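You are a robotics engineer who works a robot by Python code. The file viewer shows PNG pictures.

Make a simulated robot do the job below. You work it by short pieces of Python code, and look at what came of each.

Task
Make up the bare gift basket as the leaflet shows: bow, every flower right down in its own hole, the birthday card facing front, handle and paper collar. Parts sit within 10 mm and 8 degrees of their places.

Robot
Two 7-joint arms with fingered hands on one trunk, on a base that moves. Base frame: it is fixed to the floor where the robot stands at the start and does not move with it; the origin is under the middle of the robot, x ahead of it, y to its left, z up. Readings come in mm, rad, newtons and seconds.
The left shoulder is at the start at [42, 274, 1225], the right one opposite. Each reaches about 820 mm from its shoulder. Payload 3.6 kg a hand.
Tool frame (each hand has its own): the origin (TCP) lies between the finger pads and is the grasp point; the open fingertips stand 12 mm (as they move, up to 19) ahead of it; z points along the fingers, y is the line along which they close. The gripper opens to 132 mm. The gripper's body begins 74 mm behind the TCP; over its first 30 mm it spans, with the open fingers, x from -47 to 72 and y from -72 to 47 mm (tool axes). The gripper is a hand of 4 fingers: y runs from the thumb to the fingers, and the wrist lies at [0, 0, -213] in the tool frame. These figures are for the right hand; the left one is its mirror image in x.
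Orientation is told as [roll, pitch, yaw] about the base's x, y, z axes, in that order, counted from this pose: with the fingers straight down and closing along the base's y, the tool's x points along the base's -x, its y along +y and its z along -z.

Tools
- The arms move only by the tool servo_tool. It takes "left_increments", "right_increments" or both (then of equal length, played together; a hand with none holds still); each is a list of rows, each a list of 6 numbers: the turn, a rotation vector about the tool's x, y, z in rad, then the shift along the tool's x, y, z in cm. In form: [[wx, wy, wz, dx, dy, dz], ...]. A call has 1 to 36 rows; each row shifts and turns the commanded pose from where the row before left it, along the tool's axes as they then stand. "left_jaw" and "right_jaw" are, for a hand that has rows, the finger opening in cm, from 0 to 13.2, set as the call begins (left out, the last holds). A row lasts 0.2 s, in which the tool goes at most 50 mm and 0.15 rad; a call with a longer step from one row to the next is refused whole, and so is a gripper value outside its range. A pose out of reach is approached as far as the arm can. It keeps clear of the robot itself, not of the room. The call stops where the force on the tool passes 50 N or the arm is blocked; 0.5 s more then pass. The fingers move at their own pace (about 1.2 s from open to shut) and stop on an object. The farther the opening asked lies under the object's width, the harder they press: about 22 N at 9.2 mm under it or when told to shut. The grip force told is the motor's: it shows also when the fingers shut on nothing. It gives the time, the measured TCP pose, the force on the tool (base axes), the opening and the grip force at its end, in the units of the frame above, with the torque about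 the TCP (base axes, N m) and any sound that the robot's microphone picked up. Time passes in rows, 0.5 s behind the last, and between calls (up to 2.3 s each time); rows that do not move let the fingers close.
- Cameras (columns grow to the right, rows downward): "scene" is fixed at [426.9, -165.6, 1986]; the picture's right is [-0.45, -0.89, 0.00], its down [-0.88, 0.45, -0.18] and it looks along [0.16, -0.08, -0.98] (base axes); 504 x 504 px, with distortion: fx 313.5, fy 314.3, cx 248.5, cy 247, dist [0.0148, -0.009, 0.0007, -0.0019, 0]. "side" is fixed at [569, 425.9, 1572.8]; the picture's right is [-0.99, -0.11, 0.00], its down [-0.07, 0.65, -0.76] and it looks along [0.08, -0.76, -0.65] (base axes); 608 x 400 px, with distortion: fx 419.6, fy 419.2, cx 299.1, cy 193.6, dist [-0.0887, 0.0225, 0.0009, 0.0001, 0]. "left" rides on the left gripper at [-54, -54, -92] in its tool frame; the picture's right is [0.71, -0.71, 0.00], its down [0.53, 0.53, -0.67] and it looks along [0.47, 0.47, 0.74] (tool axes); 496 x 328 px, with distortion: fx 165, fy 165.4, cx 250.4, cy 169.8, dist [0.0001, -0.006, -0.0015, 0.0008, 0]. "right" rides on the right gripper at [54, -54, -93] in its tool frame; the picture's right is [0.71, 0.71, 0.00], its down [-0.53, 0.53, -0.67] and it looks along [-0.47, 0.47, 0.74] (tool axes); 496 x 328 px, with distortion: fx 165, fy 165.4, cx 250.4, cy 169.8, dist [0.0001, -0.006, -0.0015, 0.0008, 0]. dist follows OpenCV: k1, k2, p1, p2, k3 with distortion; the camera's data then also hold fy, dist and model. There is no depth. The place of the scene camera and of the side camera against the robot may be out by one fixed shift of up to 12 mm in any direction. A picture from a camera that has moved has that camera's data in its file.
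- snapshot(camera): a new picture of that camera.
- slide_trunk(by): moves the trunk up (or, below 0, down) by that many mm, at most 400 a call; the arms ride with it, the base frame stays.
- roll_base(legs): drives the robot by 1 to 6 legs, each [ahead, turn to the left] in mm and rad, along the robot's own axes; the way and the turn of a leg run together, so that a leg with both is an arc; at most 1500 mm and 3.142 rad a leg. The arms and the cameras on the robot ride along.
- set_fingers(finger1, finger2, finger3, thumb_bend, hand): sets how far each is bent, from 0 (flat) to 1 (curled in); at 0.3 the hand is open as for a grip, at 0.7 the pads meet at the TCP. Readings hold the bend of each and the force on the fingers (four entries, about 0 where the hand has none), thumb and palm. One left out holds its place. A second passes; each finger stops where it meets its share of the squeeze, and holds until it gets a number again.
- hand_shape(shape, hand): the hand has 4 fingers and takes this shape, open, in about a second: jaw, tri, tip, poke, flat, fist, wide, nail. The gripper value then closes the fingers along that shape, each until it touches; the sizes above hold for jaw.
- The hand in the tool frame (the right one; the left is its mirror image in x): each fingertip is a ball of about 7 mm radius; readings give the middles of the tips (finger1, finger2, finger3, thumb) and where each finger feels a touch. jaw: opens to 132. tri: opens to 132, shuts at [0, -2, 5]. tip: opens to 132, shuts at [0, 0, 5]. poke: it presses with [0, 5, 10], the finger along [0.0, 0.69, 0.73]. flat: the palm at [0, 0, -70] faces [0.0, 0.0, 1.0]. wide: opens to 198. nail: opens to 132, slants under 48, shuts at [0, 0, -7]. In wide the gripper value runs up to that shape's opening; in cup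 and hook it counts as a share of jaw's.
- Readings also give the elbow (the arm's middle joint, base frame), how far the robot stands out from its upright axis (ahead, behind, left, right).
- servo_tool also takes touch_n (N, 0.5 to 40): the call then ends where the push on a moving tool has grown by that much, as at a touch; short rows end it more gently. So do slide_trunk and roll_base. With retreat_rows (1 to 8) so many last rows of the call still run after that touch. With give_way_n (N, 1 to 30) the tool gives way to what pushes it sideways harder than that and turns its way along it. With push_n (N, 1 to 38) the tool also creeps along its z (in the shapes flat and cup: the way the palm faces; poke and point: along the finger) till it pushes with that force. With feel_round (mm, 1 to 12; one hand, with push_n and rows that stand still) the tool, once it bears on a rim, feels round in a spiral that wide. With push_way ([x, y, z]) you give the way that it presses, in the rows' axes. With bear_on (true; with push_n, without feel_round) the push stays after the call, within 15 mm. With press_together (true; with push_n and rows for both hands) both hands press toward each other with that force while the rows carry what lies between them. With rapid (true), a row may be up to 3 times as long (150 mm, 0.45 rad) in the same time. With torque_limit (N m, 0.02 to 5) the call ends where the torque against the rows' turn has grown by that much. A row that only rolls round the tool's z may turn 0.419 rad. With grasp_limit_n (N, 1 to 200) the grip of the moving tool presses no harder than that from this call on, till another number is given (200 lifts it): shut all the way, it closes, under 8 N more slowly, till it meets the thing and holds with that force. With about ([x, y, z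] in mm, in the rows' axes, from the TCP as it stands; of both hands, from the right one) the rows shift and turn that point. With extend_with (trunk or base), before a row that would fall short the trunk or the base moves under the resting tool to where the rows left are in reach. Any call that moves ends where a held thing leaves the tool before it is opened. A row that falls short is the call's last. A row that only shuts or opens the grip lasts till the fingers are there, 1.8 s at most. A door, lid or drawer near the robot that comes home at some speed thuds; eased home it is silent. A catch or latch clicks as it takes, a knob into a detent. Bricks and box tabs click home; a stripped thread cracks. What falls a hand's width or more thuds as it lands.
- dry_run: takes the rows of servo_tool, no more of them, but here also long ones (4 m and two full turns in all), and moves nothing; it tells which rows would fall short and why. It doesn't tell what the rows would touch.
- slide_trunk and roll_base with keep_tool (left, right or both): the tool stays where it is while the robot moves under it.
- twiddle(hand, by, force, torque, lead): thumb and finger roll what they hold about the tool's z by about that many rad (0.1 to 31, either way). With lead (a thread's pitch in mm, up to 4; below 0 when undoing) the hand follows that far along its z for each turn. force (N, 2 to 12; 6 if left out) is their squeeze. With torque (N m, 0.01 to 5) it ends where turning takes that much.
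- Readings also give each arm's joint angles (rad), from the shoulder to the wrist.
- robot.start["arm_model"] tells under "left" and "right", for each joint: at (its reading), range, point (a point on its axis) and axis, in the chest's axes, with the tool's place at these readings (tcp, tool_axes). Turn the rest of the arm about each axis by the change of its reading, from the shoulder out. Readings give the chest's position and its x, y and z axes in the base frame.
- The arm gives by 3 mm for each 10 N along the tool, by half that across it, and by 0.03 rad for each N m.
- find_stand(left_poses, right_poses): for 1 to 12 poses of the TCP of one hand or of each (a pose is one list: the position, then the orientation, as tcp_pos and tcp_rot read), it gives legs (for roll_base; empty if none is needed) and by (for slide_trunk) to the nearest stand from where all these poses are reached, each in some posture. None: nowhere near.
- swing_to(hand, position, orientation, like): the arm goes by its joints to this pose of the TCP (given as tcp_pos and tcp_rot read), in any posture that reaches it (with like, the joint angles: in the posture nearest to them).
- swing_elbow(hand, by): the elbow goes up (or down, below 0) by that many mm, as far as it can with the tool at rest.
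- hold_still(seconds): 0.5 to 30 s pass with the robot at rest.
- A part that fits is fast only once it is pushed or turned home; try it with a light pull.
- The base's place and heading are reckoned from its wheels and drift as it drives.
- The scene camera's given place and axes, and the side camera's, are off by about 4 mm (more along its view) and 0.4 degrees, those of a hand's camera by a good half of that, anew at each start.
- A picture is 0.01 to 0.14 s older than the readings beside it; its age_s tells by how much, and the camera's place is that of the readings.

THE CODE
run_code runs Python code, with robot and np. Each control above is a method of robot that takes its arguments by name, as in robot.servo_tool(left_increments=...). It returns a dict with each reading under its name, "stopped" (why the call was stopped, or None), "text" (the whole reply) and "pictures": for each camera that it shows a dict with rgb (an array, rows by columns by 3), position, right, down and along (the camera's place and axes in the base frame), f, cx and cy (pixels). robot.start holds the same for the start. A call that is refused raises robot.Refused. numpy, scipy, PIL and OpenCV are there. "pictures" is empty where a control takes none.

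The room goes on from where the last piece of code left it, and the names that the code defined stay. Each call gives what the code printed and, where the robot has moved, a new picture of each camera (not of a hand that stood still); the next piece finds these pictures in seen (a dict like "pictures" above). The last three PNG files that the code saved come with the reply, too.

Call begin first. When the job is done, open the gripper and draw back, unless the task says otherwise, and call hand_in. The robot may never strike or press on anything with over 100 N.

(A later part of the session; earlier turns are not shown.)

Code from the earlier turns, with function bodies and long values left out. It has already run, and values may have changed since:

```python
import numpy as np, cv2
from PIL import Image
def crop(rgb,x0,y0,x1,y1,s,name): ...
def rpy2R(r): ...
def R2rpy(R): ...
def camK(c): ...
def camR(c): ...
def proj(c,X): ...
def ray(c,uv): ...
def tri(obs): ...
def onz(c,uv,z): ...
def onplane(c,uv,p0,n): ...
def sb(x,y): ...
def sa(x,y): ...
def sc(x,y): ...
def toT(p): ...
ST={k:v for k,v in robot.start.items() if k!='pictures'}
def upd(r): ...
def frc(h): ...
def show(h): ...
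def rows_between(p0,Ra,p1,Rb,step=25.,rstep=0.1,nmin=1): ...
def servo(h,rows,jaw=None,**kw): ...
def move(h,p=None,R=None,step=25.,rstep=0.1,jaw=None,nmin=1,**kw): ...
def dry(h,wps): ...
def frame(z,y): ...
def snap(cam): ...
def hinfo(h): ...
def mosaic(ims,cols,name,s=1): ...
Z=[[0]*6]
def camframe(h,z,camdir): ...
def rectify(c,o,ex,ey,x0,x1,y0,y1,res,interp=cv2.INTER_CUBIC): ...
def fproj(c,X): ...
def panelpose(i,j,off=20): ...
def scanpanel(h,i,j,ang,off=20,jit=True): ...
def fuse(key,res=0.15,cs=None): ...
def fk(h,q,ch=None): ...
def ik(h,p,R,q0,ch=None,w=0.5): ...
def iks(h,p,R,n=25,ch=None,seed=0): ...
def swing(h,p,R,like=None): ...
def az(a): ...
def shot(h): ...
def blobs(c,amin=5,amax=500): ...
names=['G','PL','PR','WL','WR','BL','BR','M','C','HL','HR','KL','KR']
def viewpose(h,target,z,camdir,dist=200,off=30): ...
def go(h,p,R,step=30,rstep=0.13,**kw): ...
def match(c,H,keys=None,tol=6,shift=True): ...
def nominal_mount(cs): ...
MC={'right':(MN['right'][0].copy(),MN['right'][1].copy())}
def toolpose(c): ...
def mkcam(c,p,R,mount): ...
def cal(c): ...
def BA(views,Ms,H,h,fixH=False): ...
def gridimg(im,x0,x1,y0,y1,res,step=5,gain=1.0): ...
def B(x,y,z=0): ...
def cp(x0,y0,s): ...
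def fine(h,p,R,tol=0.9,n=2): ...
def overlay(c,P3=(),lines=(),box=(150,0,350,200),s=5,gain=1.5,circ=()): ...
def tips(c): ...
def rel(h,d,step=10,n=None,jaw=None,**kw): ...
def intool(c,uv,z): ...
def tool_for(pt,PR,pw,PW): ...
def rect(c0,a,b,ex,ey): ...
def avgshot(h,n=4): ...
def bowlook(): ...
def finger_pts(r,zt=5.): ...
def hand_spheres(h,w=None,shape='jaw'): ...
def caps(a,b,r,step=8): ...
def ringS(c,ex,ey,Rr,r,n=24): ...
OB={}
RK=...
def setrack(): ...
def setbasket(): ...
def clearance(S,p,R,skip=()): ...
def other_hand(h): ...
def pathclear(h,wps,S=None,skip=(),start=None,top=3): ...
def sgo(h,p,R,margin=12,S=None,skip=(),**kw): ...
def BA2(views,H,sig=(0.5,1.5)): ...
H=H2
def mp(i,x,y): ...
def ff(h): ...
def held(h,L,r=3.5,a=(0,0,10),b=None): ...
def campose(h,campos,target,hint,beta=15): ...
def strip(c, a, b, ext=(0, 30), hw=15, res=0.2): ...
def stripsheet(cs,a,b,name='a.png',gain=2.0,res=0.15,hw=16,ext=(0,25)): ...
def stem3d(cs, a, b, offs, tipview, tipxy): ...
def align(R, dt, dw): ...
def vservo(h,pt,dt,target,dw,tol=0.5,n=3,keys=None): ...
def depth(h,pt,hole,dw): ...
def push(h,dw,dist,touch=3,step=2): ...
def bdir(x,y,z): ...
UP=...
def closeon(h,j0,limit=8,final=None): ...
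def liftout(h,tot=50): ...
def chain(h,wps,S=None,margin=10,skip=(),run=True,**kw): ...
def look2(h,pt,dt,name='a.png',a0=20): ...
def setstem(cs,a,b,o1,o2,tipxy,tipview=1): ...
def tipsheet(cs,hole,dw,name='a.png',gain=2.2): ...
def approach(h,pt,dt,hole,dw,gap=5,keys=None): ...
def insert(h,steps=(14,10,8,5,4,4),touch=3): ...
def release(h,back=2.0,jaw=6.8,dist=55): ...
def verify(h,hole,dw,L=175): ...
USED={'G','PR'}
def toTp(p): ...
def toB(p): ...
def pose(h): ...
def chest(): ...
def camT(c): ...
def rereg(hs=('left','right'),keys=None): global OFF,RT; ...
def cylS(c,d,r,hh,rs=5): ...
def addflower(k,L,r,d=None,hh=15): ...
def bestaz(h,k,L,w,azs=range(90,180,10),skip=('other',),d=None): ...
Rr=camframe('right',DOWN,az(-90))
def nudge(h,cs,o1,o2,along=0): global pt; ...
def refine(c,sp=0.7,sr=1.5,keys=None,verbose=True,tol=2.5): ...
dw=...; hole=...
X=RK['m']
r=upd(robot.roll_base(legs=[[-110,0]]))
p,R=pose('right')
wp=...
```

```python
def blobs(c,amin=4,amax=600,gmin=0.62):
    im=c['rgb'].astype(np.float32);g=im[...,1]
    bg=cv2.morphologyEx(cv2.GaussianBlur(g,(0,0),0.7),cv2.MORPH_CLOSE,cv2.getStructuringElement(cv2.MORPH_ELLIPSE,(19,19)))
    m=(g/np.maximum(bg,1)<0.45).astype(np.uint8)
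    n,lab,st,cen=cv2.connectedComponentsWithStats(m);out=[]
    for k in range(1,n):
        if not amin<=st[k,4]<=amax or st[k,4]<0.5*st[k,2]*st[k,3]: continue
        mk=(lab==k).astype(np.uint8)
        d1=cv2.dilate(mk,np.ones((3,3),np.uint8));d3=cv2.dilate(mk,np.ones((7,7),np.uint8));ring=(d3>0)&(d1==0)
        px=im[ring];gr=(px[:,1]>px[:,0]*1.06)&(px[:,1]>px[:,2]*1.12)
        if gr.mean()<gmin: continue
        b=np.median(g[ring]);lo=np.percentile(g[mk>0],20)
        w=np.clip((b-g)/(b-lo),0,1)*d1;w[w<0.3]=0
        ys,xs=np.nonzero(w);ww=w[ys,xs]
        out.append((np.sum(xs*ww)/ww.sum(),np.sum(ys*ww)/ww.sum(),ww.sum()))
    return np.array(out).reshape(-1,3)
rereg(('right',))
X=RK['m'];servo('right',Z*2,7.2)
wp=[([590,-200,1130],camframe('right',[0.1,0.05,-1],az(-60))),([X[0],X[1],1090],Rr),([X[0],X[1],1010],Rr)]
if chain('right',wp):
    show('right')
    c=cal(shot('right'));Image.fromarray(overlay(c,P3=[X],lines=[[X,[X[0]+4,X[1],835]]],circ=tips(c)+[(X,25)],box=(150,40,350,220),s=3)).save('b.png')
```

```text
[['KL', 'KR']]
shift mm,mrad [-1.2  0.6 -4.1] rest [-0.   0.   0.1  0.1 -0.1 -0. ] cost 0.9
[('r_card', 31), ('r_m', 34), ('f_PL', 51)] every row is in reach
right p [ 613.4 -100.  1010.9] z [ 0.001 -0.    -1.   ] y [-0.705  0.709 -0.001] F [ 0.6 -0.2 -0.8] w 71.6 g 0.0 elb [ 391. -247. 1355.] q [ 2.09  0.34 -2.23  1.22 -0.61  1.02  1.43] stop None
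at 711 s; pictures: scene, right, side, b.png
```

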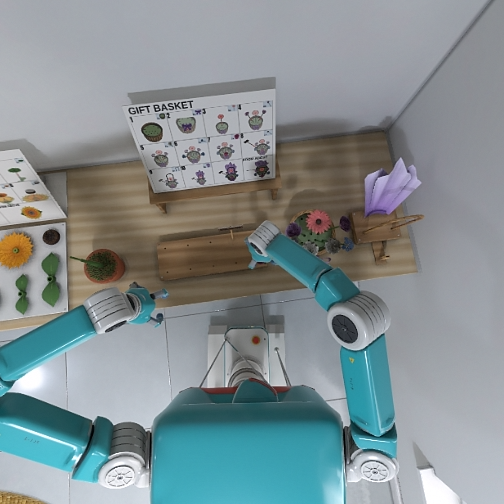

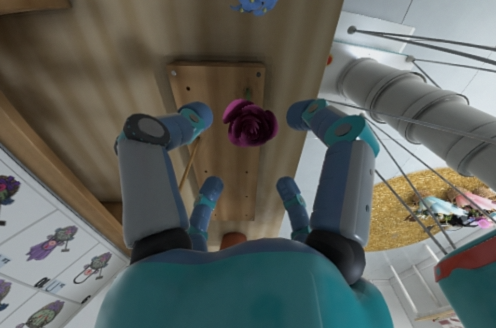

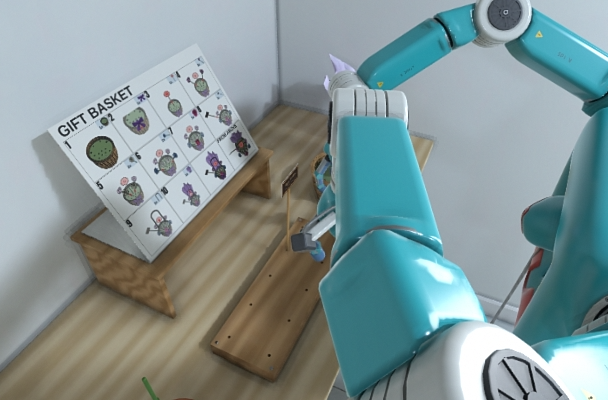

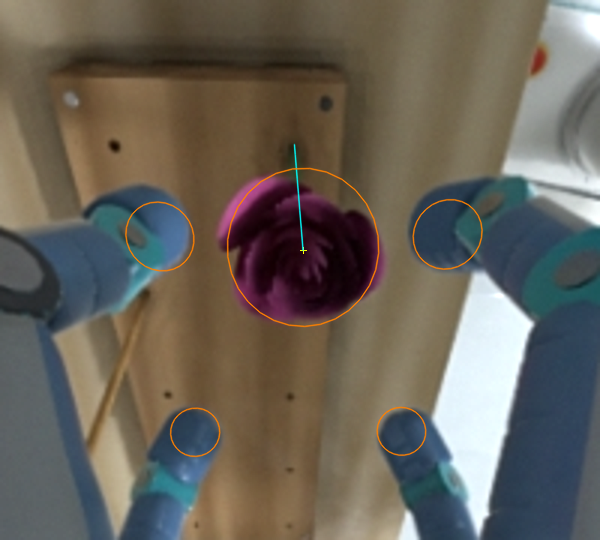

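```python
import inspect
show('right'); show('left')
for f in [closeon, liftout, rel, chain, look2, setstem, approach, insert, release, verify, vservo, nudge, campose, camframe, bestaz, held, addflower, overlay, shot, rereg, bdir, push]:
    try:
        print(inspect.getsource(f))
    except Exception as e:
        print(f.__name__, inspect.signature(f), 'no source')
```

```text
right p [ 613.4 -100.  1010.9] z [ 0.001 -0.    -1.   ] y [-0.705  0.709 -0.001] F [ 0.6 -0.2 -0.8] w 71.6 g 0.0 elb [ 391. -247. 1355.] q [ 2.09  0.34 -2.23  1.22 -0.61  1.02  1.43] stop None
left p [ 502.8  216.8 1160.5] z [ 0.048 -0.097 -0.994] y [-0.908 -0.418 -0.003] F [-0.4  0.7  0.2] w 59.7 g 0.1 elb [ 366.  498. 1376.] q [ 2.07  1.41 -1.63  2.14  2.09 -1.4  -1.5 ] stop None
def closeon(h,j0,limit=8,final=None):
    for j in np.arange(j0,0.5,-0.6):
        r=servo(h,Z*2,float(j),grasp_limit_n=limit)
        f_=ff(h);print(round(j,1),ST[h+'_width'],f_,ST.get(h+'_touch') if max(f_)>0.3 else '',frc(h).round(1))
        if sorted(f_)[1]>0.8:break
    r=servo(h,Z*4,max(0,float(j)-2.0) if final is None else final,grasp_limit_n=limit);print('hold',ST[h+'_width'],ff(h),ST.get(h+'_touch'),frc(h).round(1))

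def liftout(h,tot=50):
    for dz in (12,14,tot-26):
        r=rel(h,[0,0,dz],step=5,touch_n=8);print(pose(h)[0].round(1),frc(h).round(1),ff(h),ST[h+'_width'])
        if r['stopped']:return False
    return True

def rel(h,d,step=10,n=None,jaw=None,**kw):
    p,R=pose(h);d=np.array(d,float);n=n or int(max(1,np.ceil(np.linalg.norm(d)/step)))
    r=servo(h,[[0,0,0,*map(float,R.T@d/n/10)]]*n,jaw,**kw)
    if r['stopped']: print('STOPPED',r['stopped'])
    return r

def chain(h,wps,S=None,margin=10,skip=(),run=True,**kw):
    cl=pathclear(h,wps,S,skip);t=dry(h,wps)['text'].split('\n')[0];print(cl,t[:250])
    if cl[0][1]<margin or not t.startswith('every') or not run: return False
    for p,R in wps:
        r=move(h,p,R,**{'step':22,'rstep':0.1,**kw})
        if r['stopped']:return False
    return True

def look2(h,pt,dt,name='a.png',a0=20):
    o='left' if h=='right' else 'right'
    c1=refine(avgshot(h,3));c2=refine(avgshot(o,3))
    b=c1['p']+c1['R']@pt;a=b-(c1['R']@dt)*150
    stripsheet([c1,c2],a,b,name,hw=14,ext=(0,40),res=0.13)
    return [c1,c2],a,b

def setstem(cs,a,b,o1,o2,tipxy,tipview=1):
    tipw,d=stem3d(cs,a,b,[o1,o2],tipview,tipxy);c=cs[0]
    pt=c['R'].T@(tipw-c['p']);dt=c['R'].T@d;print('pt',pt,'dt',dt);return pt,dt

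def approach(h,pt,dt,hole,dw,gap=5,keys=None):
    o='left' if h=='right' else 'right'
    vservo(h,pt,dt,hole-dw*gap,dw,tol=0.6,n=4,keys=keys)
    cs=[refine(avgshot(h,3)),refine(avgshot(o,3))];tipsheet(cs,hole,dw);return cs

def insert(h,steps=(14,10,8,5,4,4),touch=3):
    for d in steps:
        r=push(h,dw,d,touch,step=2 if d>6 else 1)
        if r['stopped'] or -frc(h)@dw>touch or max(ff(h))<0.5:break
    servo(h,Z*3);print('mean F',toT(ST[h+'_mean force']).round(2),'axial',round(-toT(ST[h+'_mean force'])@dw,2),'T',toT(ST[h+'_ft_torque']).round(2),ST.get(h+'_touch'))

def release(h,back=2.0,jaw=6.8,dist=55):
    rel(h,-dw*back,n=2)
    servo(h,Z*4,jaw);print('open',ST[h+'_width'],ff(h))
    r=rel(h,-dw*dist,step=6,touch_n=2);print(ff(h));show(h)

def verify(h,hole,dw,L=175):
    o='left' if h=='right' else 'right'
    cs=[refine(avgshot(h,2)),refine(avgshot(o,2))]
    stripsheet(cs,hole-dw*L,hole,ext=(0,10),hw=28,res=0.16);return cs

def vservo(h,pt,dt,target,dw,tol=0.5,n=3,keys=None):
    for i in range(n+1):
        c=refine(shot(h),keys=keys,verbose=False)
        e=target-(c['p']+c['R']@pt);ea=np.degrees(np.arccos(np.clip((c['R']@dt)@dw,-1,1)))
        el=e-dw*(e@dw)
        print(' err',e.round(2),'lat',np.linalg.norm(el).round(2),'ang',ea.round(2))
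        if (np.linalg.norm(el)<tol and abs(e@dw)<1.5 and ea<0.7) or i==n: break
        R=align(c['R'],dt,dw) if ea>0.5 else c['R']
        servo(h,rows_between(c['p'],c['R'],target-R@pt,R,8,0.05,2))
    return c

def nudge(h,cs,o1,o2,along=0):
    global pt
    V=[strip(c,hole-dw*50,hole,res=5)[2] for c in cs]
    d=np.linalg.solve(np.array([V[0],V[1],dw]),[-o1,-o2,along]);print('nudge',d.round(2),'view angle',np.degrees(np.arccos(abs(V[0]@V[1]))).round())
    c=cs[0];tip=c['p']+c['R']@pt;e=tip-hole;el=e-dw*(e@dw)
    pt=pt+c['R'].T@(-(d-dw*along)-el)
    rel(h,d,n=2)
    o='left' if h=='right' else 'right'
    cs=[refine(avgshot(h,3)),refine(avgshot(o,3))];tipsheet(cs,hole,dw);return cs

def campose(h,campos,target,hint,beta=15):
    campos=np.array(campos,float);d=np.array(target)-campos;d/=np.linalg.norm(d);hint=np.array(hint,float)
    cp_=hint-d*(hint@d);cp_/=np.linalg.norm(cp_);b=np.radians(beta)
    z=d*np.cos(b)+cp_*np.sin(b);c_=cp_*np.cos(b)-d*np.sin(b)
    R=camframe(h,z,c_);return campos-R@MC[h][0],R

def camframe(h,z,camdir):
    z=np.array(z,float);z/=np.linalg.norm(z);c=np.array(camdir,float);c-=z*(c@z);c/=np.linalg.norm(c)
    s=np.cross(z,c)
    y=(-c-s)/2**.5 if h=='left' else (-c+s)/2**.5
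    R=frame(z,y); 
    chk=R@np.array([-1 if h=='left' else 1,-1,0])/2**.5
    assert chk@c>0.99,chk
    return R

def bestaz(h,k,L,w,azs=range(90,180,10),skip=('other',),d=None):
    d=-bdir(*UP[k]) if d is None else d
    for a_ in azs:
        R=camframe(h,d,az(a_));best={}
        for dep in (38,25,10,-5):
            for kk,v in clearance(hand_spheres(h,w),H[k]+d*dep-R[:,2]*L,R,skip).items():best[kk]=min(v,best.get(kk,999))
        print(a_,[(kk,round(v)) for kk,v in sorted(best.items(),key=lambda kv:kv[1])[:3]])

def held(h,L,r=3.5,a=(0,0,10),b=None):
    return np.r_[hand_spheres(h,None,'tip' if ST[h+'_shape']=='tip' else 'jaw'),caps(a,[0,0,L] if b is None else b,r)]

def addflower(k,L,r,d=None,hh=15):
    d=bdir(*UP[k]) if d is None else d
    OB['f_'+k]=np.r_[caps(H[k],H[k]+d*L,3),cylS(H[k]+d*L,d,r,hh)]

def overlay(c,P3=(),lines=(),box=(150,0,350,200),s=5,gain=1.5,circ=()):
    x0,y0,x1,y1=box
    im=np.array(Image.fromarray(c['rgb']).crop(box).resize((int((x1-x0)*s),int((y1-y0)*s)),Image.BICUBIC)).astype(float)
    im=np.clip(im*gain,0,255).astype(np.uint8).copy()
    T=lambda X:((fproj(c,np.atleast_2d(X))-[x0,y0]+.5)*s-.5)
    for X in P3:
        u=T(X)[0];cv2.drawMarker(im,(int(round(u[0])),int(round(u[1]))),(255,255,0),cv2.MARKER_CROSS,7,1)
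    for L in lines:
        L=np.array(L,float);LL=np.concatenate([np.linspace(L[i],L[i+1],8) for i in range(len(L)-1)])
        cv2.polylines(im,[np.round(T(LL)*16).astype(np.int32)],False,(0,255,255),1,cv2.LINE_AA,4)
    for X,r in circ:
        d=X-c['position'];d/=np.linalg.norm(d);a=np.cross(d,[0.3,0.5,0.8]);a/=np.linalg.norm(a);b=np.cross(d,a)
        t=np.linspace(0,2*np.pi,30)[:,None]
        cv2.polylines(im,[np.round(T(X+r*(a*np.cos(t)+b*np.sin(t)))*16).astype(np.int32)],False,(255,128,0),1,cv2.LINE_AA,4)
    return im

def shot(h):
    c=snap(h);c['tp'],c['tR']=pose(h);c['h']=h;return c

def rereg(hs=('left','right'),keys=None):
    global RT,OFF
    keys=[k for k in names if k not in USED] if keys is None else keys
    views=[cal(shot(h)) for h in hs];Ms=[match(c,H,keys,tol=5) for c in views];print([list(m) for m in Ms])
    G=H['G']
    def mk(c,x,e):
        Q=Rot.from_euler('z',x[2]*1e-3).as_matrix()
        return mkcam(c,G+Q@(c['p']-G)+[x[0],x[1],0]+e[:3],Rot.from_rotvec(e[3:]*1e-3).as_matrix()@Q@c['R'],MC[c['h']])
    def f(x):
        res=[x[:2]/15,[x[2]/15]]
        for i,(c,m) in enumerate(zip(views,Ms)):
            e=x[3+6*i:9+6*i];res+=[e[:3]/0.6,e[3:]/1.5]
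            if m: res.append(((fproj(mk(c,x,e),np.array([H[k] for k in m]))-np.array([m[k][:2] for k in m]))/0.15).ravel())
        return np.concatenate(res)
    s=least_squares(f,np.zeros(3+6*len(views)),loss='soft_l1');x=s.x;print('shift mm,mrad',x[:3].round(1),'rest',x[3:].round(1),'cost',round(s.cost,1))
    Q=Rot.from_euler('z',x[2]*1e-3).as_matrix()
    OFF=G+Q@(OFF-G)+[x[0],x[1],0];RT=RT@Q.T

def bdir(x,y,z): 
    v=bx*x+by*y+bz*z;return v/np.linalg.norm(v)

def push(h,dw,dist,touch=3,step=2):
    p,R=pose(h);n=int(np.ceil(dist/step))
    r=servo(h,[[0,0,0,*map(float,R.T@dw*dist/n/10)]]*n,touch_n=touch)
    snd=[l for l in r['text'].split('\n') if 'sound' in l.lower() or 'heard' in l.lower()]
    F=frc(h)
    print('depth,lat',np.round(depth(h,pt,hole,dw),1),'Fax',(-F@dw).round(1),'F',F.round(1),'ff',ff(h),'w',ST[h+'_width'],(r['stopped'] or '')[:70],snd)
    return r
at 711 s; pictures: none, as the robot has not moved
```

```python
c=cal(shot('right'))
Image.fromarray(overlay(c,[RK['m']],box=(100,0,400,300),s=3,gain=1.2)).save('a.png')
print(RK, OB.keys(), UP)
```

```text
{'m': array([ 611.601, -101.117,  953.118])} dict_keys(['r_m', 'r_card', 'rim', 'foam', 'bow', 'handle', 'collar', 'leaf', 'other', 'pot', 'f_G', 'f_PR', 'f_PL', 'f_WL', 'f_WR', 'f_BR', 'f_BL']) {'G': (0, 0, 1), 'PL': (-1, -0.076, 2.386), 'PR': (1, -0.076, 2.386), 'WL': (-23.2, -45.4, 116), 'WR': (23.2, -45.4, 116), 'BL': (-1, -0.717, 1.509), 'BR': (1, -0.717, 1.509), 'M': (0, -67.6, 85.8), 'C': (-1, 0.083, 1.124)}
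at 711 s; pictures: a.png
```

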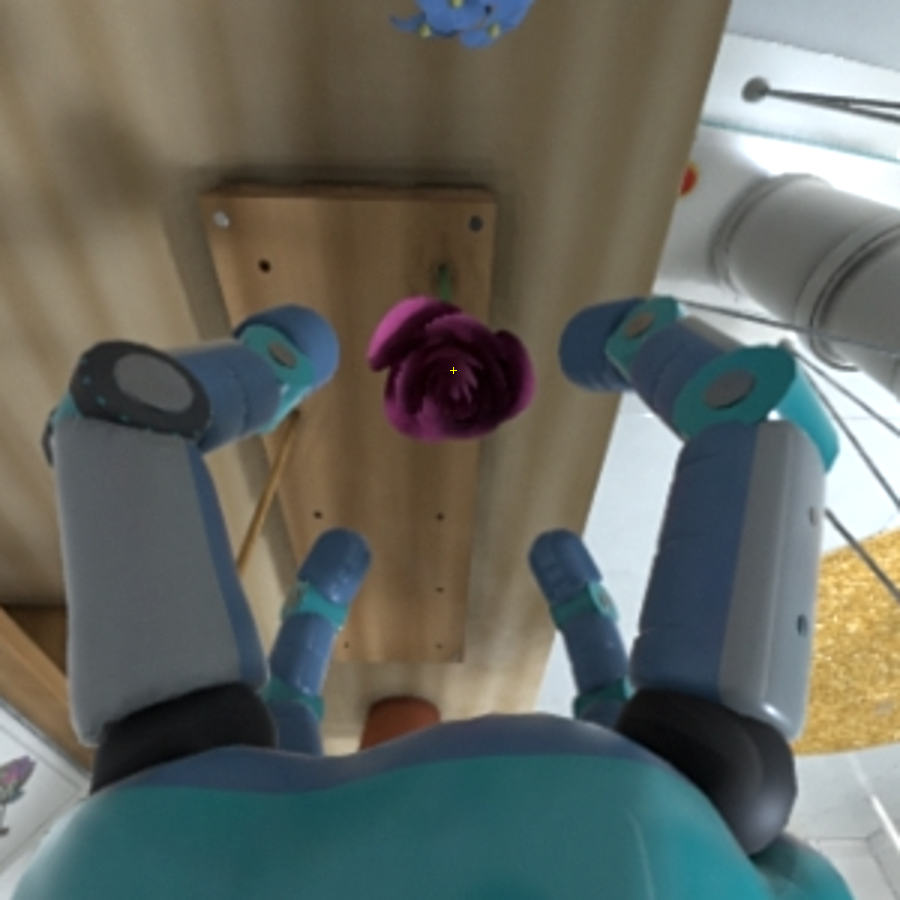

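```python
p,R=pose('right')
r=rel('right',np.array([611.7,-100.6,985])-p,step=9)
p,R=pose('right')
r=rel('right',np.array([611.7,-100.6,958])-p,step=5,touch_n=2)
show('right');print(ff('right'))
c=cal(shot('right'))
p,R=pose('right')
Image.fromarray(overlay(c,[p+R@[0,0,5]],box=(100,0,400,300),s=3,gain=1.2,circ=[(p+R@[0,0,5],24)])).save('a.png')
```

```text
right p [612.  -98.9 956.9] z [ 0.001 -0.    -1.   ] y [-0.705  0.709 -0.001] F [-0.1  0.1  0.7] w 71.6 g 0.2 elb [ 405. -241. 1325.] q [ 2.01  0.29 -2.26  1.21 -0.64  0.93  1.45] stop None
[0.0, 0.1, 0.0, 0.1]
at 714 s; pictures: scene, right, side, a.png
```

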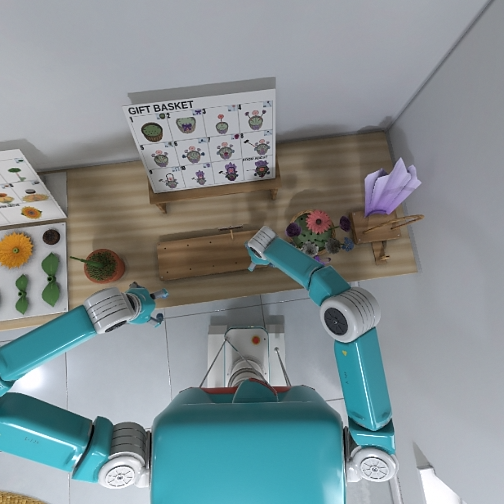

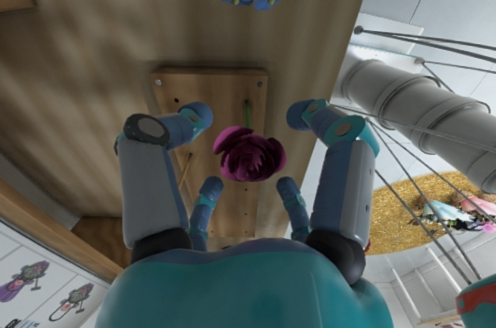

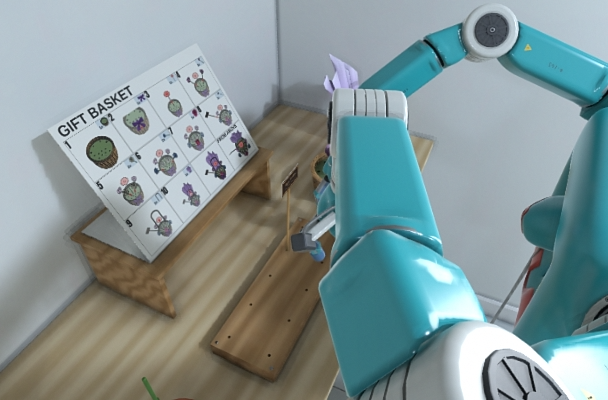

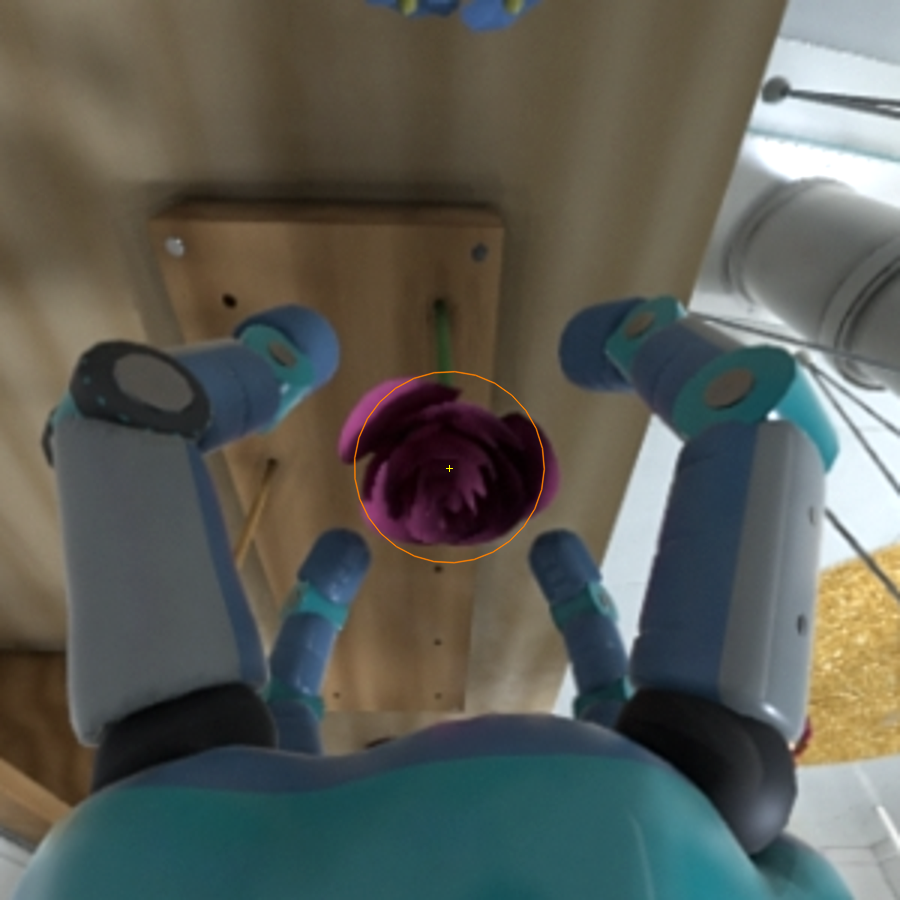

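```python
closeon('right',5.8,limit=10)
show('right')
L0=pose('right')[0][2]-805.5;print('L0',L0)
c=cal(shot('right'))
p,R=pose('right')
Image.fromarray(overlay(c,[p+R@[0,0,5]],box=(100,0,400,300),s=3,gain=1.2,circ=[(p+R@[0,0,5],24)])).save('a.png')
```

```text
5.8 59.1 [0.0, 0.0, 0.0, 0.0]  [-0.2 -0.7 -0.2]
5.2 53.2 [0.1, 0.1, 0.1, 0.1]  [0.1 0.3 0.1]
4.6 50.3 [7.7, 7.5, 7.8, 7.4] [[26.4, 0.1, 3.4], [-1.3, 24.7, 4.3], [-24.4, 1.0, 3.9], [1.0, -25.9, 4.4]] [-0.3 -0.2 -0.4]
hold 50.2 [7.6, 7.6, 7.9, 7.5] [[27.0, -0.6, 3.7], [-0.9, 24.9, 4.3], [-24.5, 0.7, 4.0], [1.5, -25.1, 4.8]] [-0.   0.1 -0.9]
right p [611.9 -98.8 956.9] z [ 0.001 -0.    -1.   ] y [-0.705  0.709 -0.001] F [-0.   0.1 -0.9] w 50.2 g 9.9 elb [ 408. -240. 1324.] q [ 2.01  0.29 -2.26  1.21 -0.64  0.93  1.45] stop None
L0 151.39999999999998
at 718 s; pictures: scene, right, side, a.png
```

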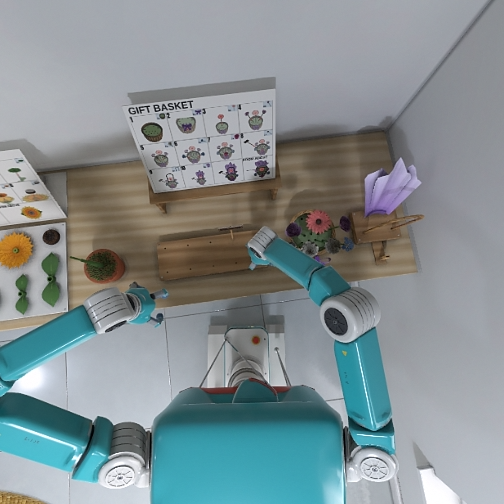

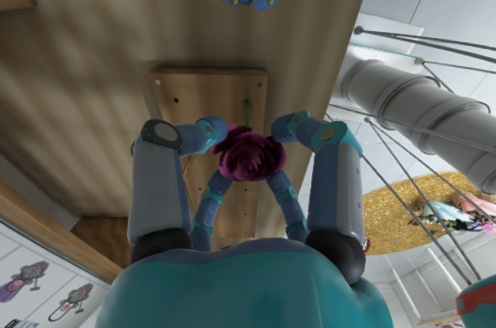

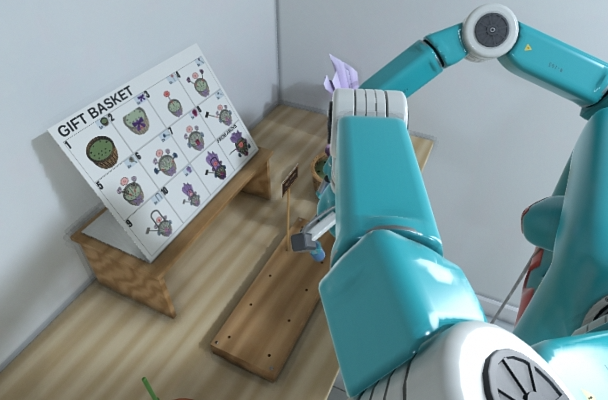

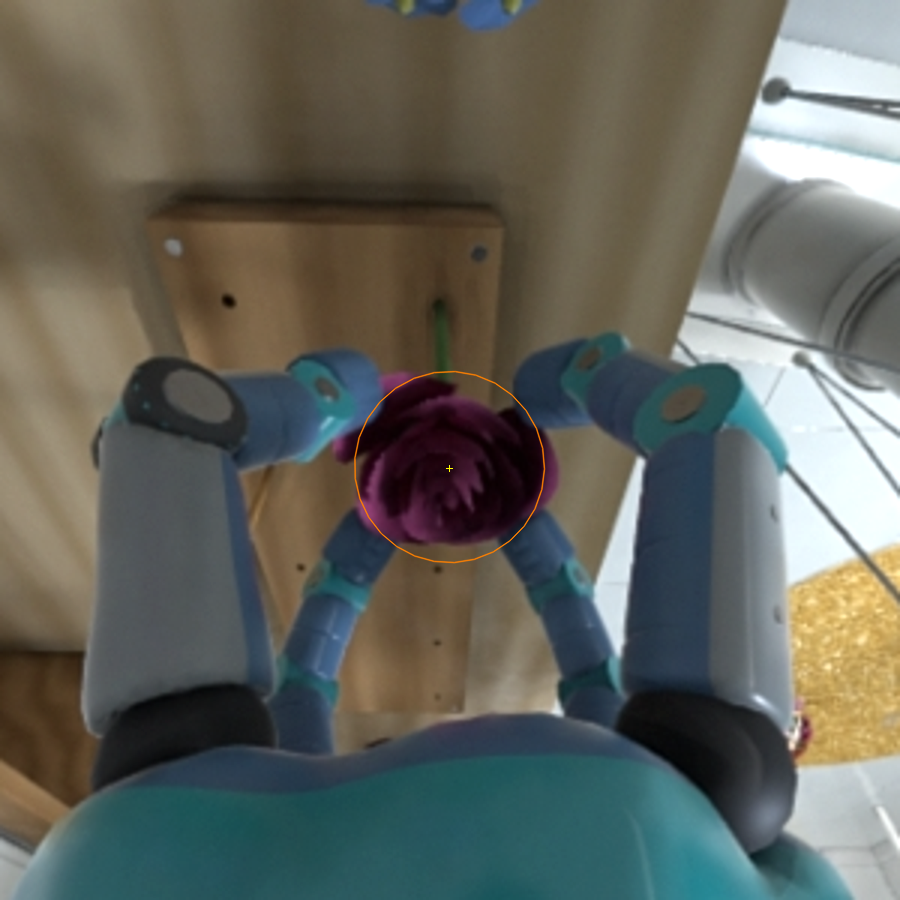

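```python
liftout('right',60)
OB.pop('r_m');RK.pop('m')
hole=H['M'];dw=-bdir(0,-67.6,85);print(hole,dw)
bestaz('right','M',L0,58,azs=range(-180,-80,6),d=dw)
```

```text
[ 611.7 -100.1  970.3] [-0.5 -0.1 -0.6] [7.6, 7.5, 7.9, 7.4] 50.2
[612.1 -99.4 984.8] [ 0.4 -1.  -0.5] [7.7, 7.5, 7.8, 7.2] 50.2
[ 611.2  -99.1 1019.5] [-0.   0.4 -0.2] [7.6, 7.5, 7.9, 7.3] 50.2
[ 627.453 -299.454  877.701] [ 0.622 -0.016 -0.783]
-180 [('f_WR', -8), ('f_WL', -8), ('bow', 32)]
-174 [('f_WR', -9), ('f_WL', -4), ('bow', 31)]
-168 [('f_WR', -8), ('f_WL', 0), ('bow', 31)]
-162 [('f_WR', -5), ('f_WL', 4), ('bow', 32)]
-156 [('f_WR', -1), ('f_WL', 8), ('bow', 32)]
-150 [('f_WR', 3), ('f_WL', 11), ('bow', 32)]
-144 [('f_WR', 7), ('f_WL', 8), ('bow', 32)]
-138 [('f_WL', 4), ('f_WR', 10), ('bow', 32)]
-132 [('f_WL', 0), ('f_WR', 10), ('bow', 32)]
-126 [('f_WL', -3), ('f_WR', 7), ('bow', 32)]
-120 [('f_WL', -5), ('f_WR', 4), ('bow', 31)]
-114 [('f_WL', -8), ('f_WR', 0), ('bow', 31)]
-108 [('f_WL', -8), ('f_WR', -2), ('bow', 31)]
-102 [('f_WL', -9), ('f_WR', -5), ('bow', 31)]
-96 [('f_WL', -8), ('f_WR', -7), ('bow', 31)]
-90 [('f_WR', -8), ('f_WL', -8), ('bow', 32)]
-84 [('f_WR', -9), ('f_WL', -6), ('bow', 31)]
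at 722 s; pictures: scene, right, side
```

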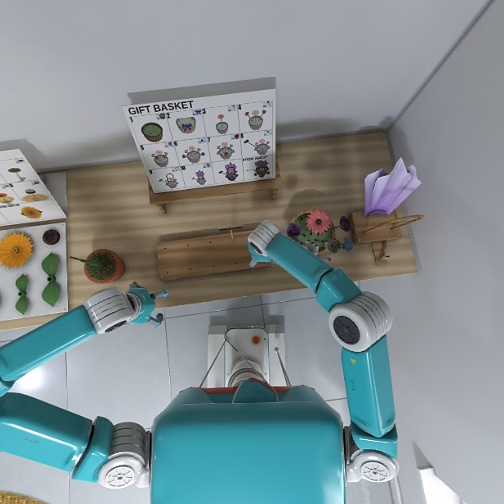

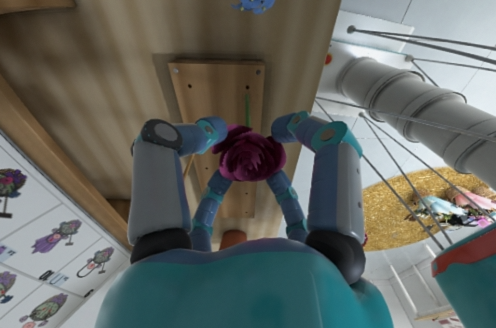

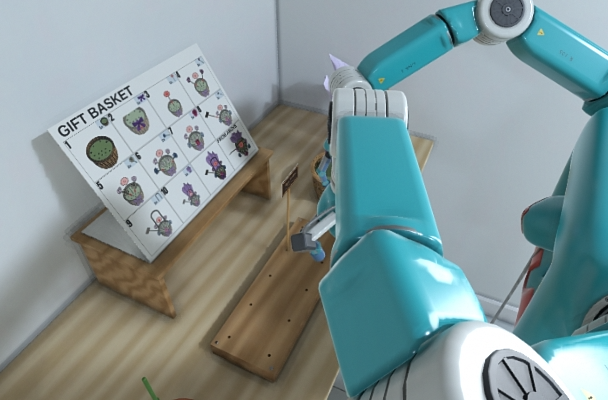

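```python
pt=np.array([0,0,L0]);dt=np.array([0,0,1.])
def rayclear(a,b,skip=('foam','other'),d0=6):
    u=(b-a)/np.linalg.norm(b-a);P=a+u*np.arange(d0,np.linalg.norm(b-a),2.)[:,None];out={}
    for k,O in OB.items():
        if k in skip:continue
        out[k]=round(float((np.linalg.norm(P[:,None]-O[None,:,:3],axis=2)-O[None,:,3]).min()),1)
    return sorted(out.items(),key=lambda kv:kv[1])[:2]
print(chest())
for a_ in (-142,-52,38,128):
    R=camframe('right',dw,az(a_));P=hole-dw*6-R@pt
    cam=P+R@MC['right'][0]
    print(a_,P.round(),cam.round(),rayclear(hole,cam))
    print('   ',dry('right',[(np.array([560,-140,1090.]),pose('right')[1]),(P-dw*30+[0,0,10],R),(P+dw*52,R)])['text'][:300])
for cp0 in [(610,-40,1070),(520,-130,960),(600,-120,1030),(640,-130,1040),(560,-150,1020),(680,-140,1030),(620,-180,1100),(660,-200,1100)]:
    print(cp0,rayclear(hole,np.array(cp0,float)))
```

```text
(array([ 111.333,   22.538, 1198.2  ]), array([[ 0.99 ,  0.144,  0.015],
       [-0.144,  0.99 , -0.002],
       [-0.015,  0.   ,  1.   ]]))
-142 [ 530. -297. 1001.] [ 428. -349. 1043.] [('rim', 0.6), ('bow', 5.9)]
    every row is in reach
right fingertips at the last pose, as now bent (base frame): [[414.0, -462.0, 938.0], [445.0, -442.0, 956.0], [457.0, -477.0, 975.0], [426.0, -498.0, 957.0]]
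-52 [ 530. -297. 1001.] [ 500. -360. 1101.] [('f_WR', 8.3), ('rim', 11.2)]
    every row is in reach
right fingertips at the last pose, as now bent (base frame): [[421.0, -495.0, 953.0], [417.0, -456.0, 939.0], [450.0, -445.0, 960.0], [455.0, -483.0, 975.0]]
38 [ 530. -297. 1001.] [ 512. -242. 1108.] [('f_WL', 6.0), ('rim', 12.3)]
    every row is in reach
right fingertips at the last pose, as now bent (base frame): [[458.0, -477.0, 975.0], [426.0, -497.0, 957.0], [414.0, -462.0, 938.0], [445.0, -441.0, 956.0]]
128 [ 530. -297. 1001.] [ 440. -231. 1050.] [('rim', 2.1), ('bow', 8.5)]
    right hand would fall short: row 9, 10, 11, 12, 13, 14, 15 (row 9: joint 3, 7 at its end (1 is at the shoulder); short by 13.0 mm and 0.192 rad; another posture of the arm reaches the last pose; with extend_with the robot looks for a place from which the rows are in reach)
right fingertips at the la
(610, -40, 1070) [('f_BL', -3.6), ('rim', 12.1)]
(520, -130, 960) [('rim', -5.7), ('bow', 15.6)]
(600, -120, 1030) [('f_BL', -6.4), ('rim', 12.4)]
(640, -130, 1040) [('f_BL', 2.6), ('f_WL', 8.9)]
(560, -150, 1020) [('f_BL', -2.9), ('rim', 8.6)]
(680, -140, 1030) [('f_WL', 5.2), ('f_PL', 5.7)]
(620, -180, 1100) [('f_WL', 1.4), ('rim', 20.5)]
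(660, -200, 1100) [('f_WL', -0.0), ('f_PL', 7.0)]
at 722 s; pictures: scene, side
```

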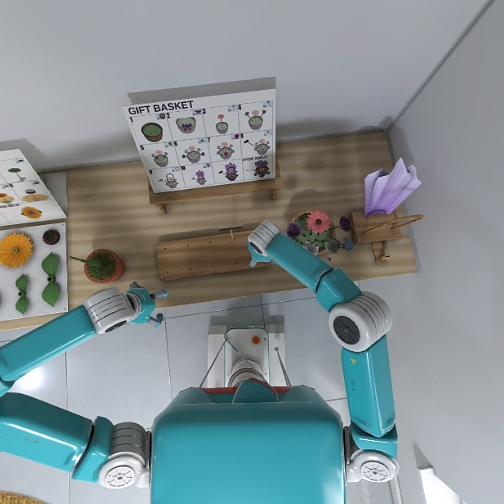

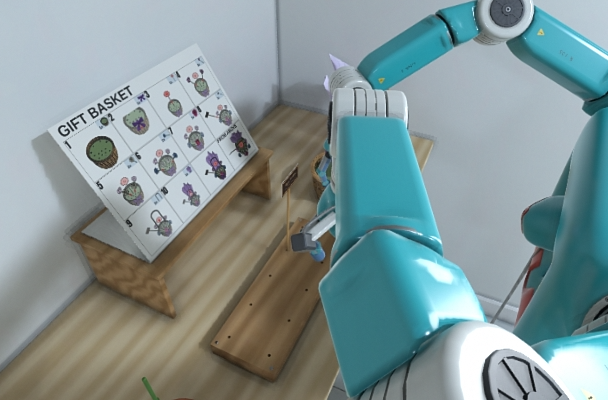

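```python
bestaz('right','M',L0,58,azs=range(-70,-25,5),d=dw)
res=[]
for x in range(480,700,20):
  for y in (-160,-120,-80,-40):
    for z in range(960,1140,25):
        cp0=np.array([x,y,z],float);rc=rayclear(hole,cp0)[0][1]
        if rc>4:res.append((x,y,z,rc))
print(res)
```

```text
-70 [('f_WR', -8), ('f_WL', 0), ('bow', 31)]
-65 [('f_WR', -7), ('f_WL', 2), ('bow', 31)]
-60 [('f_WR', -4), ('f_WL', 5), ('bow', 32)]
-55 [('f_WR', -2), ('f_WL', 8), ('bow', 32)]
-50 [('f_WR', 1), ('f_WL', 10), ('bow', 32)]
-45 [('f_WR', 4), ('f_WL', 10), ('bow', 32)]
-40 [('f_WR', 7), ('f_WL', 8), ('bow', 32)]
-35 [('f_WL', 5), ('f_WR', 10), ('bow', 32)]
-30 [('f_WL', 1), ('f_WR', 11), ('bow', 32)]
[(480, -160, 1060, 5.2), (480, -160, 1085, 6.9), (480, -160, 1110, 8.4), (480, -160, 1135, 9.7), (480, -120, 1085, 5.7), (480, -120, 1110, 7.7), (480, -120, 1135, 9.3), (480, -80, 1085, 4.8), (480, -80, 1110, 6.5), (480, -80, 1135, 8.1), (480, -40, 1110, 4.7), (480, -40, 1135, 4.5), (500, -160, 1035, 4.2), (500, -160, 1060, 6.8), (500, -160, 1085, 8.7), (500, -160, 1110, 10.1), (500, -160, 1135, 5.4), (500, -120, 1060, 5.2), (500, -120, 1085, 7.3), (500, -120, 1110, 9.1), (500, -120, 1135, 10.7), (500, -80, 1060, 4.2), (500, -80, 1085, 5.0), (500, -80, 1110, 5.3), (500, -80, 1135, 7.4), (520, -160, 1035, 6.0), (520, -160, 1060, 8.4), (520, -160, 1085, 10.5), (520, -160, 1110, 5.6), (520, -120, 1035, 5.0), (520, -120, 1060, 6.8), (520, -120, 1085, 7.7), (520, -120, 1110, 10.2), (520, -120, 1135, 8.9), (540, -160, 1010, 5.7), (540, -160, 1035, 8.2), (540, -160, 1060, 10.4), (540, -160, 1085, 7.8), (540, -120, 1110, 6.4), (540, -120, 1135, 7.4), (560, -160, 1060, 6.6), (560, -160, 1085, 5.6), (560, -120, 1135, 6.3), (580, -160, 1085, 5.1), (580, -120, 1135, 7.1), (600, -160, 1060, 4.4), (600, -160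, 1085, 7.0), (600, -120, 1110, 4.1), (600, -120, 1135, 7.9), (620, -160, 1060, 7.5), (620, -160, 1085, 5.4), (620, -120, 1110, 7.3), (620, -120, 1135, 5.7), (640, -160, 1035, 7.0), (640, -160, 1060, 4.9), (640, -120, 1085, 6.9), (640, -120, 1110, 5.3), (640, -120, 1135, 4.1), (640, -80, 1135, 6.9), (660, -160, 960, 6.8), (660, -160, 985, 8.0), (660, -160, 1010, 6.4), (660, -120, 985, 5.7), (660, -120, 1010, 9.2), (660, -120, 1035, 8.1), (660, -120, 1060, 6.4), (660, -120, 1085, 5.2), (660, -80, 1010, 4.7), (660, -80, 1035, 8.7), (660, -80, 1060, 8.3), (660, -80, 1085, 7.7), (660, -80, 1110, 6.6), (660, -80, 1135, 5.6), (660, -40, 1060, 7.7), (660, -40, 1085, 6.5), (660, -40, 1110, 6.6), (660, -40, 1135, 7.3), (680, -160, 960, 7.8), (680, -160, 985, 5.8), (680, -160, 1010, 4.5), (680, -120, 960, 4.4), (680, -120, 985, 8.8), (680, -120, 1010, 7.3), (680, -120, 1035, 6.3), (680, -80, 1010, 7.3), (680, -80, 1035, 8.4), (680, -80, 1060, 7.5), (680, -80, 1085, 6.4), (680, -80, 1110, 4.5), (680, -40, 1035, 6.5), (680, -40, 1060, 9.2), (680, -40, 1085, 8.3), (680, -40, 1110, 7.5), (680, -40, 1135, 6.3)]
at 722 s; pictures: none, as the robot has not moved
```

```python
RM=camframe('right',dw,az(-39))
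Ph=hole-dw*45+[0,0,8]-RM@pt
print(Ph)
S=held('right',L0)
p,R=pose('right')
wps=[(np.array([560,-130,1090.]),R),(np.array([450,-200,1100.]),RM),(Ph-dw*75+[0,0,0],RM),(Ph,RM)]
ok=chain('right',wps,S,margin=8,run=False)
for i in range(len(wps)): print(pathclear('right',wps[:i+1],S))
```

```text
[ 505.244 -296.352 1039.416]
[('bow', 14), ('rim', 18), ('f_WL', 24)] right hand would fall short: row 7, 8, 9, 10 (row 7: joint 3, 4 at its end (1 is at the shoulder); short by 8.0 mm and 0.07 rad; another posture of the arm reaches the last pose; with extend_with the robot looks for a place from which the rows are in
[('table', 33), ('r_card', 42), ('f_BL', 60)]
[('f_BL', 29), ('table', 33), ('r_card', 42)]
[('f_WL', 24), ('f_BL', 29), ('table', 33)]
[('bow', 14), ('rim', 18), ('f_WL', 24)]
at 722 s; pictures: scene, side
```

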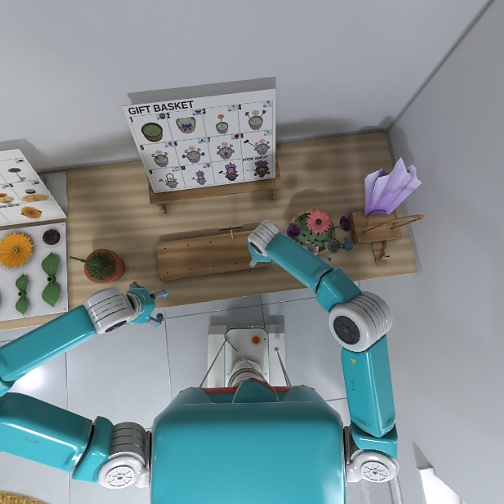

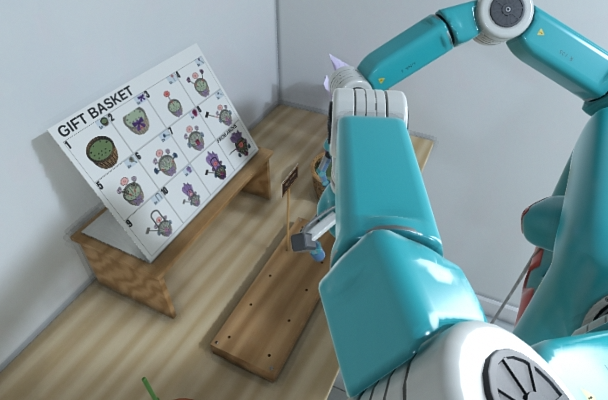

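```python
Rh=camframe('right',-bdir(0,-30,85),az(-55))
for wps in ([(np.array([560,-110,1060.]),R),(np.array([470,-160,1075.]),Rh),(np.array([480,-295,1085.]),Rh),(Ph-dw*25,RM),(Ph,RM)],
            [(np.array([560,-110,1060.]),R),(np.array([470,-160,1075.]),Rh),(np.array([490,-295,1100.]),Rh),(Ph-dw*20+[0,0,10],RM),(Ph,RM)]):
    ok=chain('right',wps,S,margin=8,run=False)
    print([pathclear('right',wps[:i+1],S,top=1) for i in range(len(wps))])
print(dry('right',wps+[(hole+dw*48-RM@pt,RM),(hole-dw*15-RM@pt,RM)])['text'][:300])
```

```text
[('bow', 14), ('rim', 18), ('f_WR', 27)] every row is in reach
[[('table', 31)], [('table', 31)], [('table', 31)], [('bow', 21)], [('bow', 14)]]
[('bow', 14), ('rim', 18), ('f_WR', 23)] every row is in reach
[[('table', 31)], [('table', 31)], [('table', 31)], [('f_WR', 23)], [('bow', 14)]]
every row is in reach
right fingertips at the last pose, as now bent (base frame): [[390.0, -484.0, 1004.0], [379.0, -448.0, 986.0], [410.0, -429.0, 1004.0], [422.0, -464.0, 1023.0]]
at 722 s; pictures: scene, side
```

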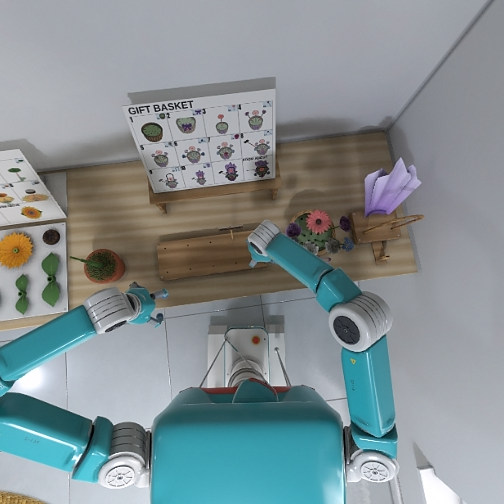

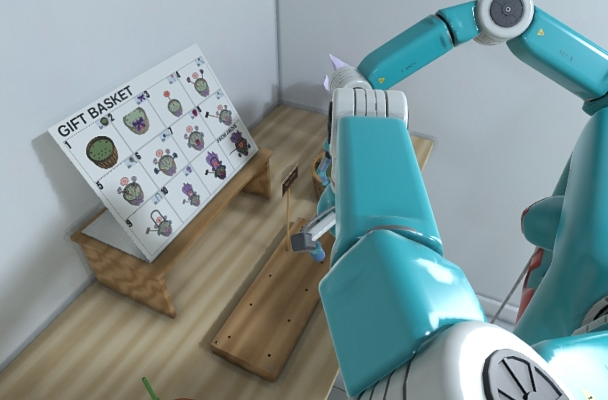

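```python
wps=[(np.array([560,-110,1060.]),R),(np.array([470,-160,1075.]),Rh),(np.array([480,-295,1085.]),Rh),(Ph-dw*25,RM),(Ph-dw*8,RM)]
ok=chain('right',wps,S,margin=8,step=18);print(ok);show('right');print(ff('right'))
other_hand('left')
out=[]
for cp0 in [(520,-120,1085),(520,-120,1035),(540,-150,1035),(540,-150,1060),(520,-130,1110)]:
  for hn,hint in dict(up=(0,0,1),fw=(1,0,0),bk=(-1,0,0),rt=(0,-1,0),dn=(0,0,-1),upfw=(1,0,1),upbk=(-1,0,1)).items():
    for beta in (0,15):
        P_,R_=campose('left',cp0,hole-dw*25,hint,beta)
        cl=clearance(hand_spheres('left',30),P_,R_);m=min(cl.items(),key=lambda kv:kv[1])
        if m[1]>15:
            t=dry('left',[(P_+[-20,60,60],R_),(P_,R_)])['text'].split('\n')[0]
            print(cp0,hn,beta,P_.round(),R_[:,2].round(2),m[0],round(m[1]),t[:130])
```

```text
[('bow', 18), ('rim', 24), ('f_WR', 27)] every row is in reach
True
right p [ 499.9 -296.9 1044.4] z [ 0.62  -0.012 -0.784] y [-0.784  0.011 -0.62 ] F [-1.7  0.8 -0.8] w 49.4 g 10.4 elb [ 236. -506. 1369.] q [ 2.06  1.36 -2.16  2.44 -2.29  0.88  1.65] stop None
[7.5, 7.4, 7.4, 7.7]
(520, -120, 1085) up 0 [ 529. -137.  970.] [ 0.33 -0.65 -0.68] f_BL 58 every row is in reach
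(520, -120, 1085) up 15 [ 542. -163.  979.] [ 0.4  -0.79 -0.47] f_BL 42 every row is in reach
(520, -120, 1085) fw 0 [ 484. -197. 1004.] [ 0.33 -0.65 -0.68] other 35 every row is in reach
(520, -120, 1085) fw 15 [ 514. -201. 1000.] [ 0.57 -0.57 -0.6 ] other 28 every row is in reach
(520, -120, 1085) bk 0 [ 618. -164. 1039.] [ 0.33 -0.65 -0.68] f_PL 43 every row is in reach
(520, -120, 1085) bk 15 [ 598. -180. 1022.] [ 0.08 -0.69 -0.72] f_PL 32 every row is in reach
(520, -120, 1085) rt 0 [ 571. -127.  980.] [ 0.33 -0.65 -0.68] f_BL 52 every row is in reach
(520, -120, 1085) rt 15 [ 569. -157.  985.] [ 0.25 -0.82 -0.51] f_BL 33 every row is in reach
(520, -120, 1085) dn 0 [ 573. -224. 1074.] [ 0.33 -0.65 -0.68] other 40 every row is in reach
(520, -120, 1085) dn 15 [ 570. -218. 1044.] [ 0.24 -0.47 -0.85] other 38 every row is in reach
(520, -120, 1085) upfw 0 [ 493. -169.  982.] [ 0.33 -0.65 -0.68] other 52 every row is in reach
(520, -120, 1085) upfw 15 [ 520. -183.  986.] [ 0.53 -0.67 -0.51] other 49 every row is in reach
(520, -120, 1085) upbk 0 [ 599. -133.  999.] [ 0.33 -0.65 -0.68] f_BL 52 every row is in reach
(520, -120, 1085) upbk 15 [ 586. -160.  997.] [ 0.15 -0.8  -0.58] f_BL 33 every row is in reach
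(520, -120, 1035) up 0 [ 537. -153.  924.] [ 0.38 -0.73 -0.56] f_BL 39 every row is in reach
(520, -120, 1035) fw 0 [ 489. -209.  966.] [ 0.38 -0.73 -0.56] other 50 every row is in reach
(520, -120, 1035) fw 15 [ 519. -213.  964.] [ 0.6  -0.63 -0.49] f_BL 39 every row is in reach
(520, -120, 1035) bk 0 [ 621. -167.  999.] [ 0.38 -0.73 -0.56] f_PL 19 every row is in reach
(520, -120, 1035) rt 0 [ 584. -140.  939.] [ 0.38 -0.73 -0.56] f_BL 20 every row is in reach
(520, -120, 1035) dn 0 [ 573. -224. 1041.] [ 0.38 -0.73 -0.56] f_WL 31 every row is in reach
(520, -120, 1035) upfw 0 [ 501. -181.  937.] [ 0.38 -0.73 -0.56] f_BL 57 every row is in reach
(520, -120, 1035) upfw 15 [ 527. -195.  945.] [ 0.56 -0.73 -0.38] f_BL 29 every row is in reach
(520, -120, 1035) upbk 0 [ 599. -142.  951.] [ 0.38 -0.73 -0.56] f_BL 18 every row is in reach
(540, -150, 1035) fw 0 [ 504. -232.  959.] [ 0.33 -0.69 -0.64] other 34 every row is in reach
(540, -150, 1035) fw 15 [ 534. -236.  956.] [ 0.57 -0.61 -0.56] f_WL 24 every row is in reach
(540, -150, 1035) upfw 0 [ 514. -203.  934.] [ 0.33 -0.69 -0.64] f_BL 35 every row is in reach
(540, -150, 1060) up 0 [ 547. -165.  944.] [ 0.31 -0.64 -0.7 ] f_BL 20 every row is in reach
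(540, -150, 1060) fw 0 [ 501. -224.  978.] [ 0.31 -0.64 -0.7 ] other 28 every row is in reach
(540, -150, 1060) fw 15 [ 531. -229.  974.] [ 0.55 -0.57 -0.62] other 19 every row is in reach
(540, -150, 1060) dn 0 [ 590. -255. 1045.] [ 0.31 -0.64 -0.7 ] f_WL 19 every row is in reach
(540, -150, 1060) upfw 0 [ 510. -196.  957.] [ 0.31 -0.64 -0.7 ] f_BL 41 every row is in reach
(540, -150, 1060) upfw 15 [ 537. -211.  960.] [ 0.51 -0.67 -0.54] f_BL 16 every row is in reach
(520, -130, 1110) up 0 [ 525. -138.  993.] [ 0.32 -0.59 -0.74] f_BL 71 every row is in reach
(520, -130, 1110) up 15 [ 539. -165. 1000.] [ 0.4  -0.74 -0.54] f_BL 53 every row is in reach
(520, -130, 1110) fw 0 [ 482. -199. 1023.] [ 0.32 -0.59 -0.74] other 26 every row is in reach
(520, -130, 1110) bk 0 [ 617. -171. 1059.] [ 0.32 -0.59 -0.74] f_PL 53 every row is in reach
(520, -130, 1110) bk 15 [ 597. -185. 1041.] [ 0.06 -0.62 -0.78] f_PL 41 every row is in reach
(520, -130, 1110) rt 0 [ 567. -127. 1003.] [ 0.32 -0.59 -0.74] f_BL 67 every row is in reach
(520, -130, 1110) rt 15 [ 565. -158. 1006.] [ 0.25 -0.78 -0.58] f_BL 48 every row is in reach
(520, -130, 1110) dn 0 [ 575. -231. 1089.] [ 0.32 -0.59 -0.74] other 39 every row is in reach
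(520, -130, 1110) dn 15 [ 570. -223. 1060.] [ 0.22 -0.4  -0.89] other 31 every row is in reach
(520, -130, 1110) upfw 0 [ 490. -172. 1005.] [ 0.32 -0.59 -0.74] other 39 every row is in reach
(520, -130, 1110) upfw 15 [ 517. -185. 1007.] [ 0.53 -0.62 -0.58] other 37 every row is in reach
(520, -130, 1110) upbk 0 [ 600. -137. 1025.] [ 0.32 -0.59 -0.74] f_PL 62 every row is in reach
(520, -130, 1110) upbk 15 [ 586. -164. 1020.] [ 0.13 -0.74 -0.66] f_PL 46 every row is in reach
at 729 s; pictures: scene, right, side
```

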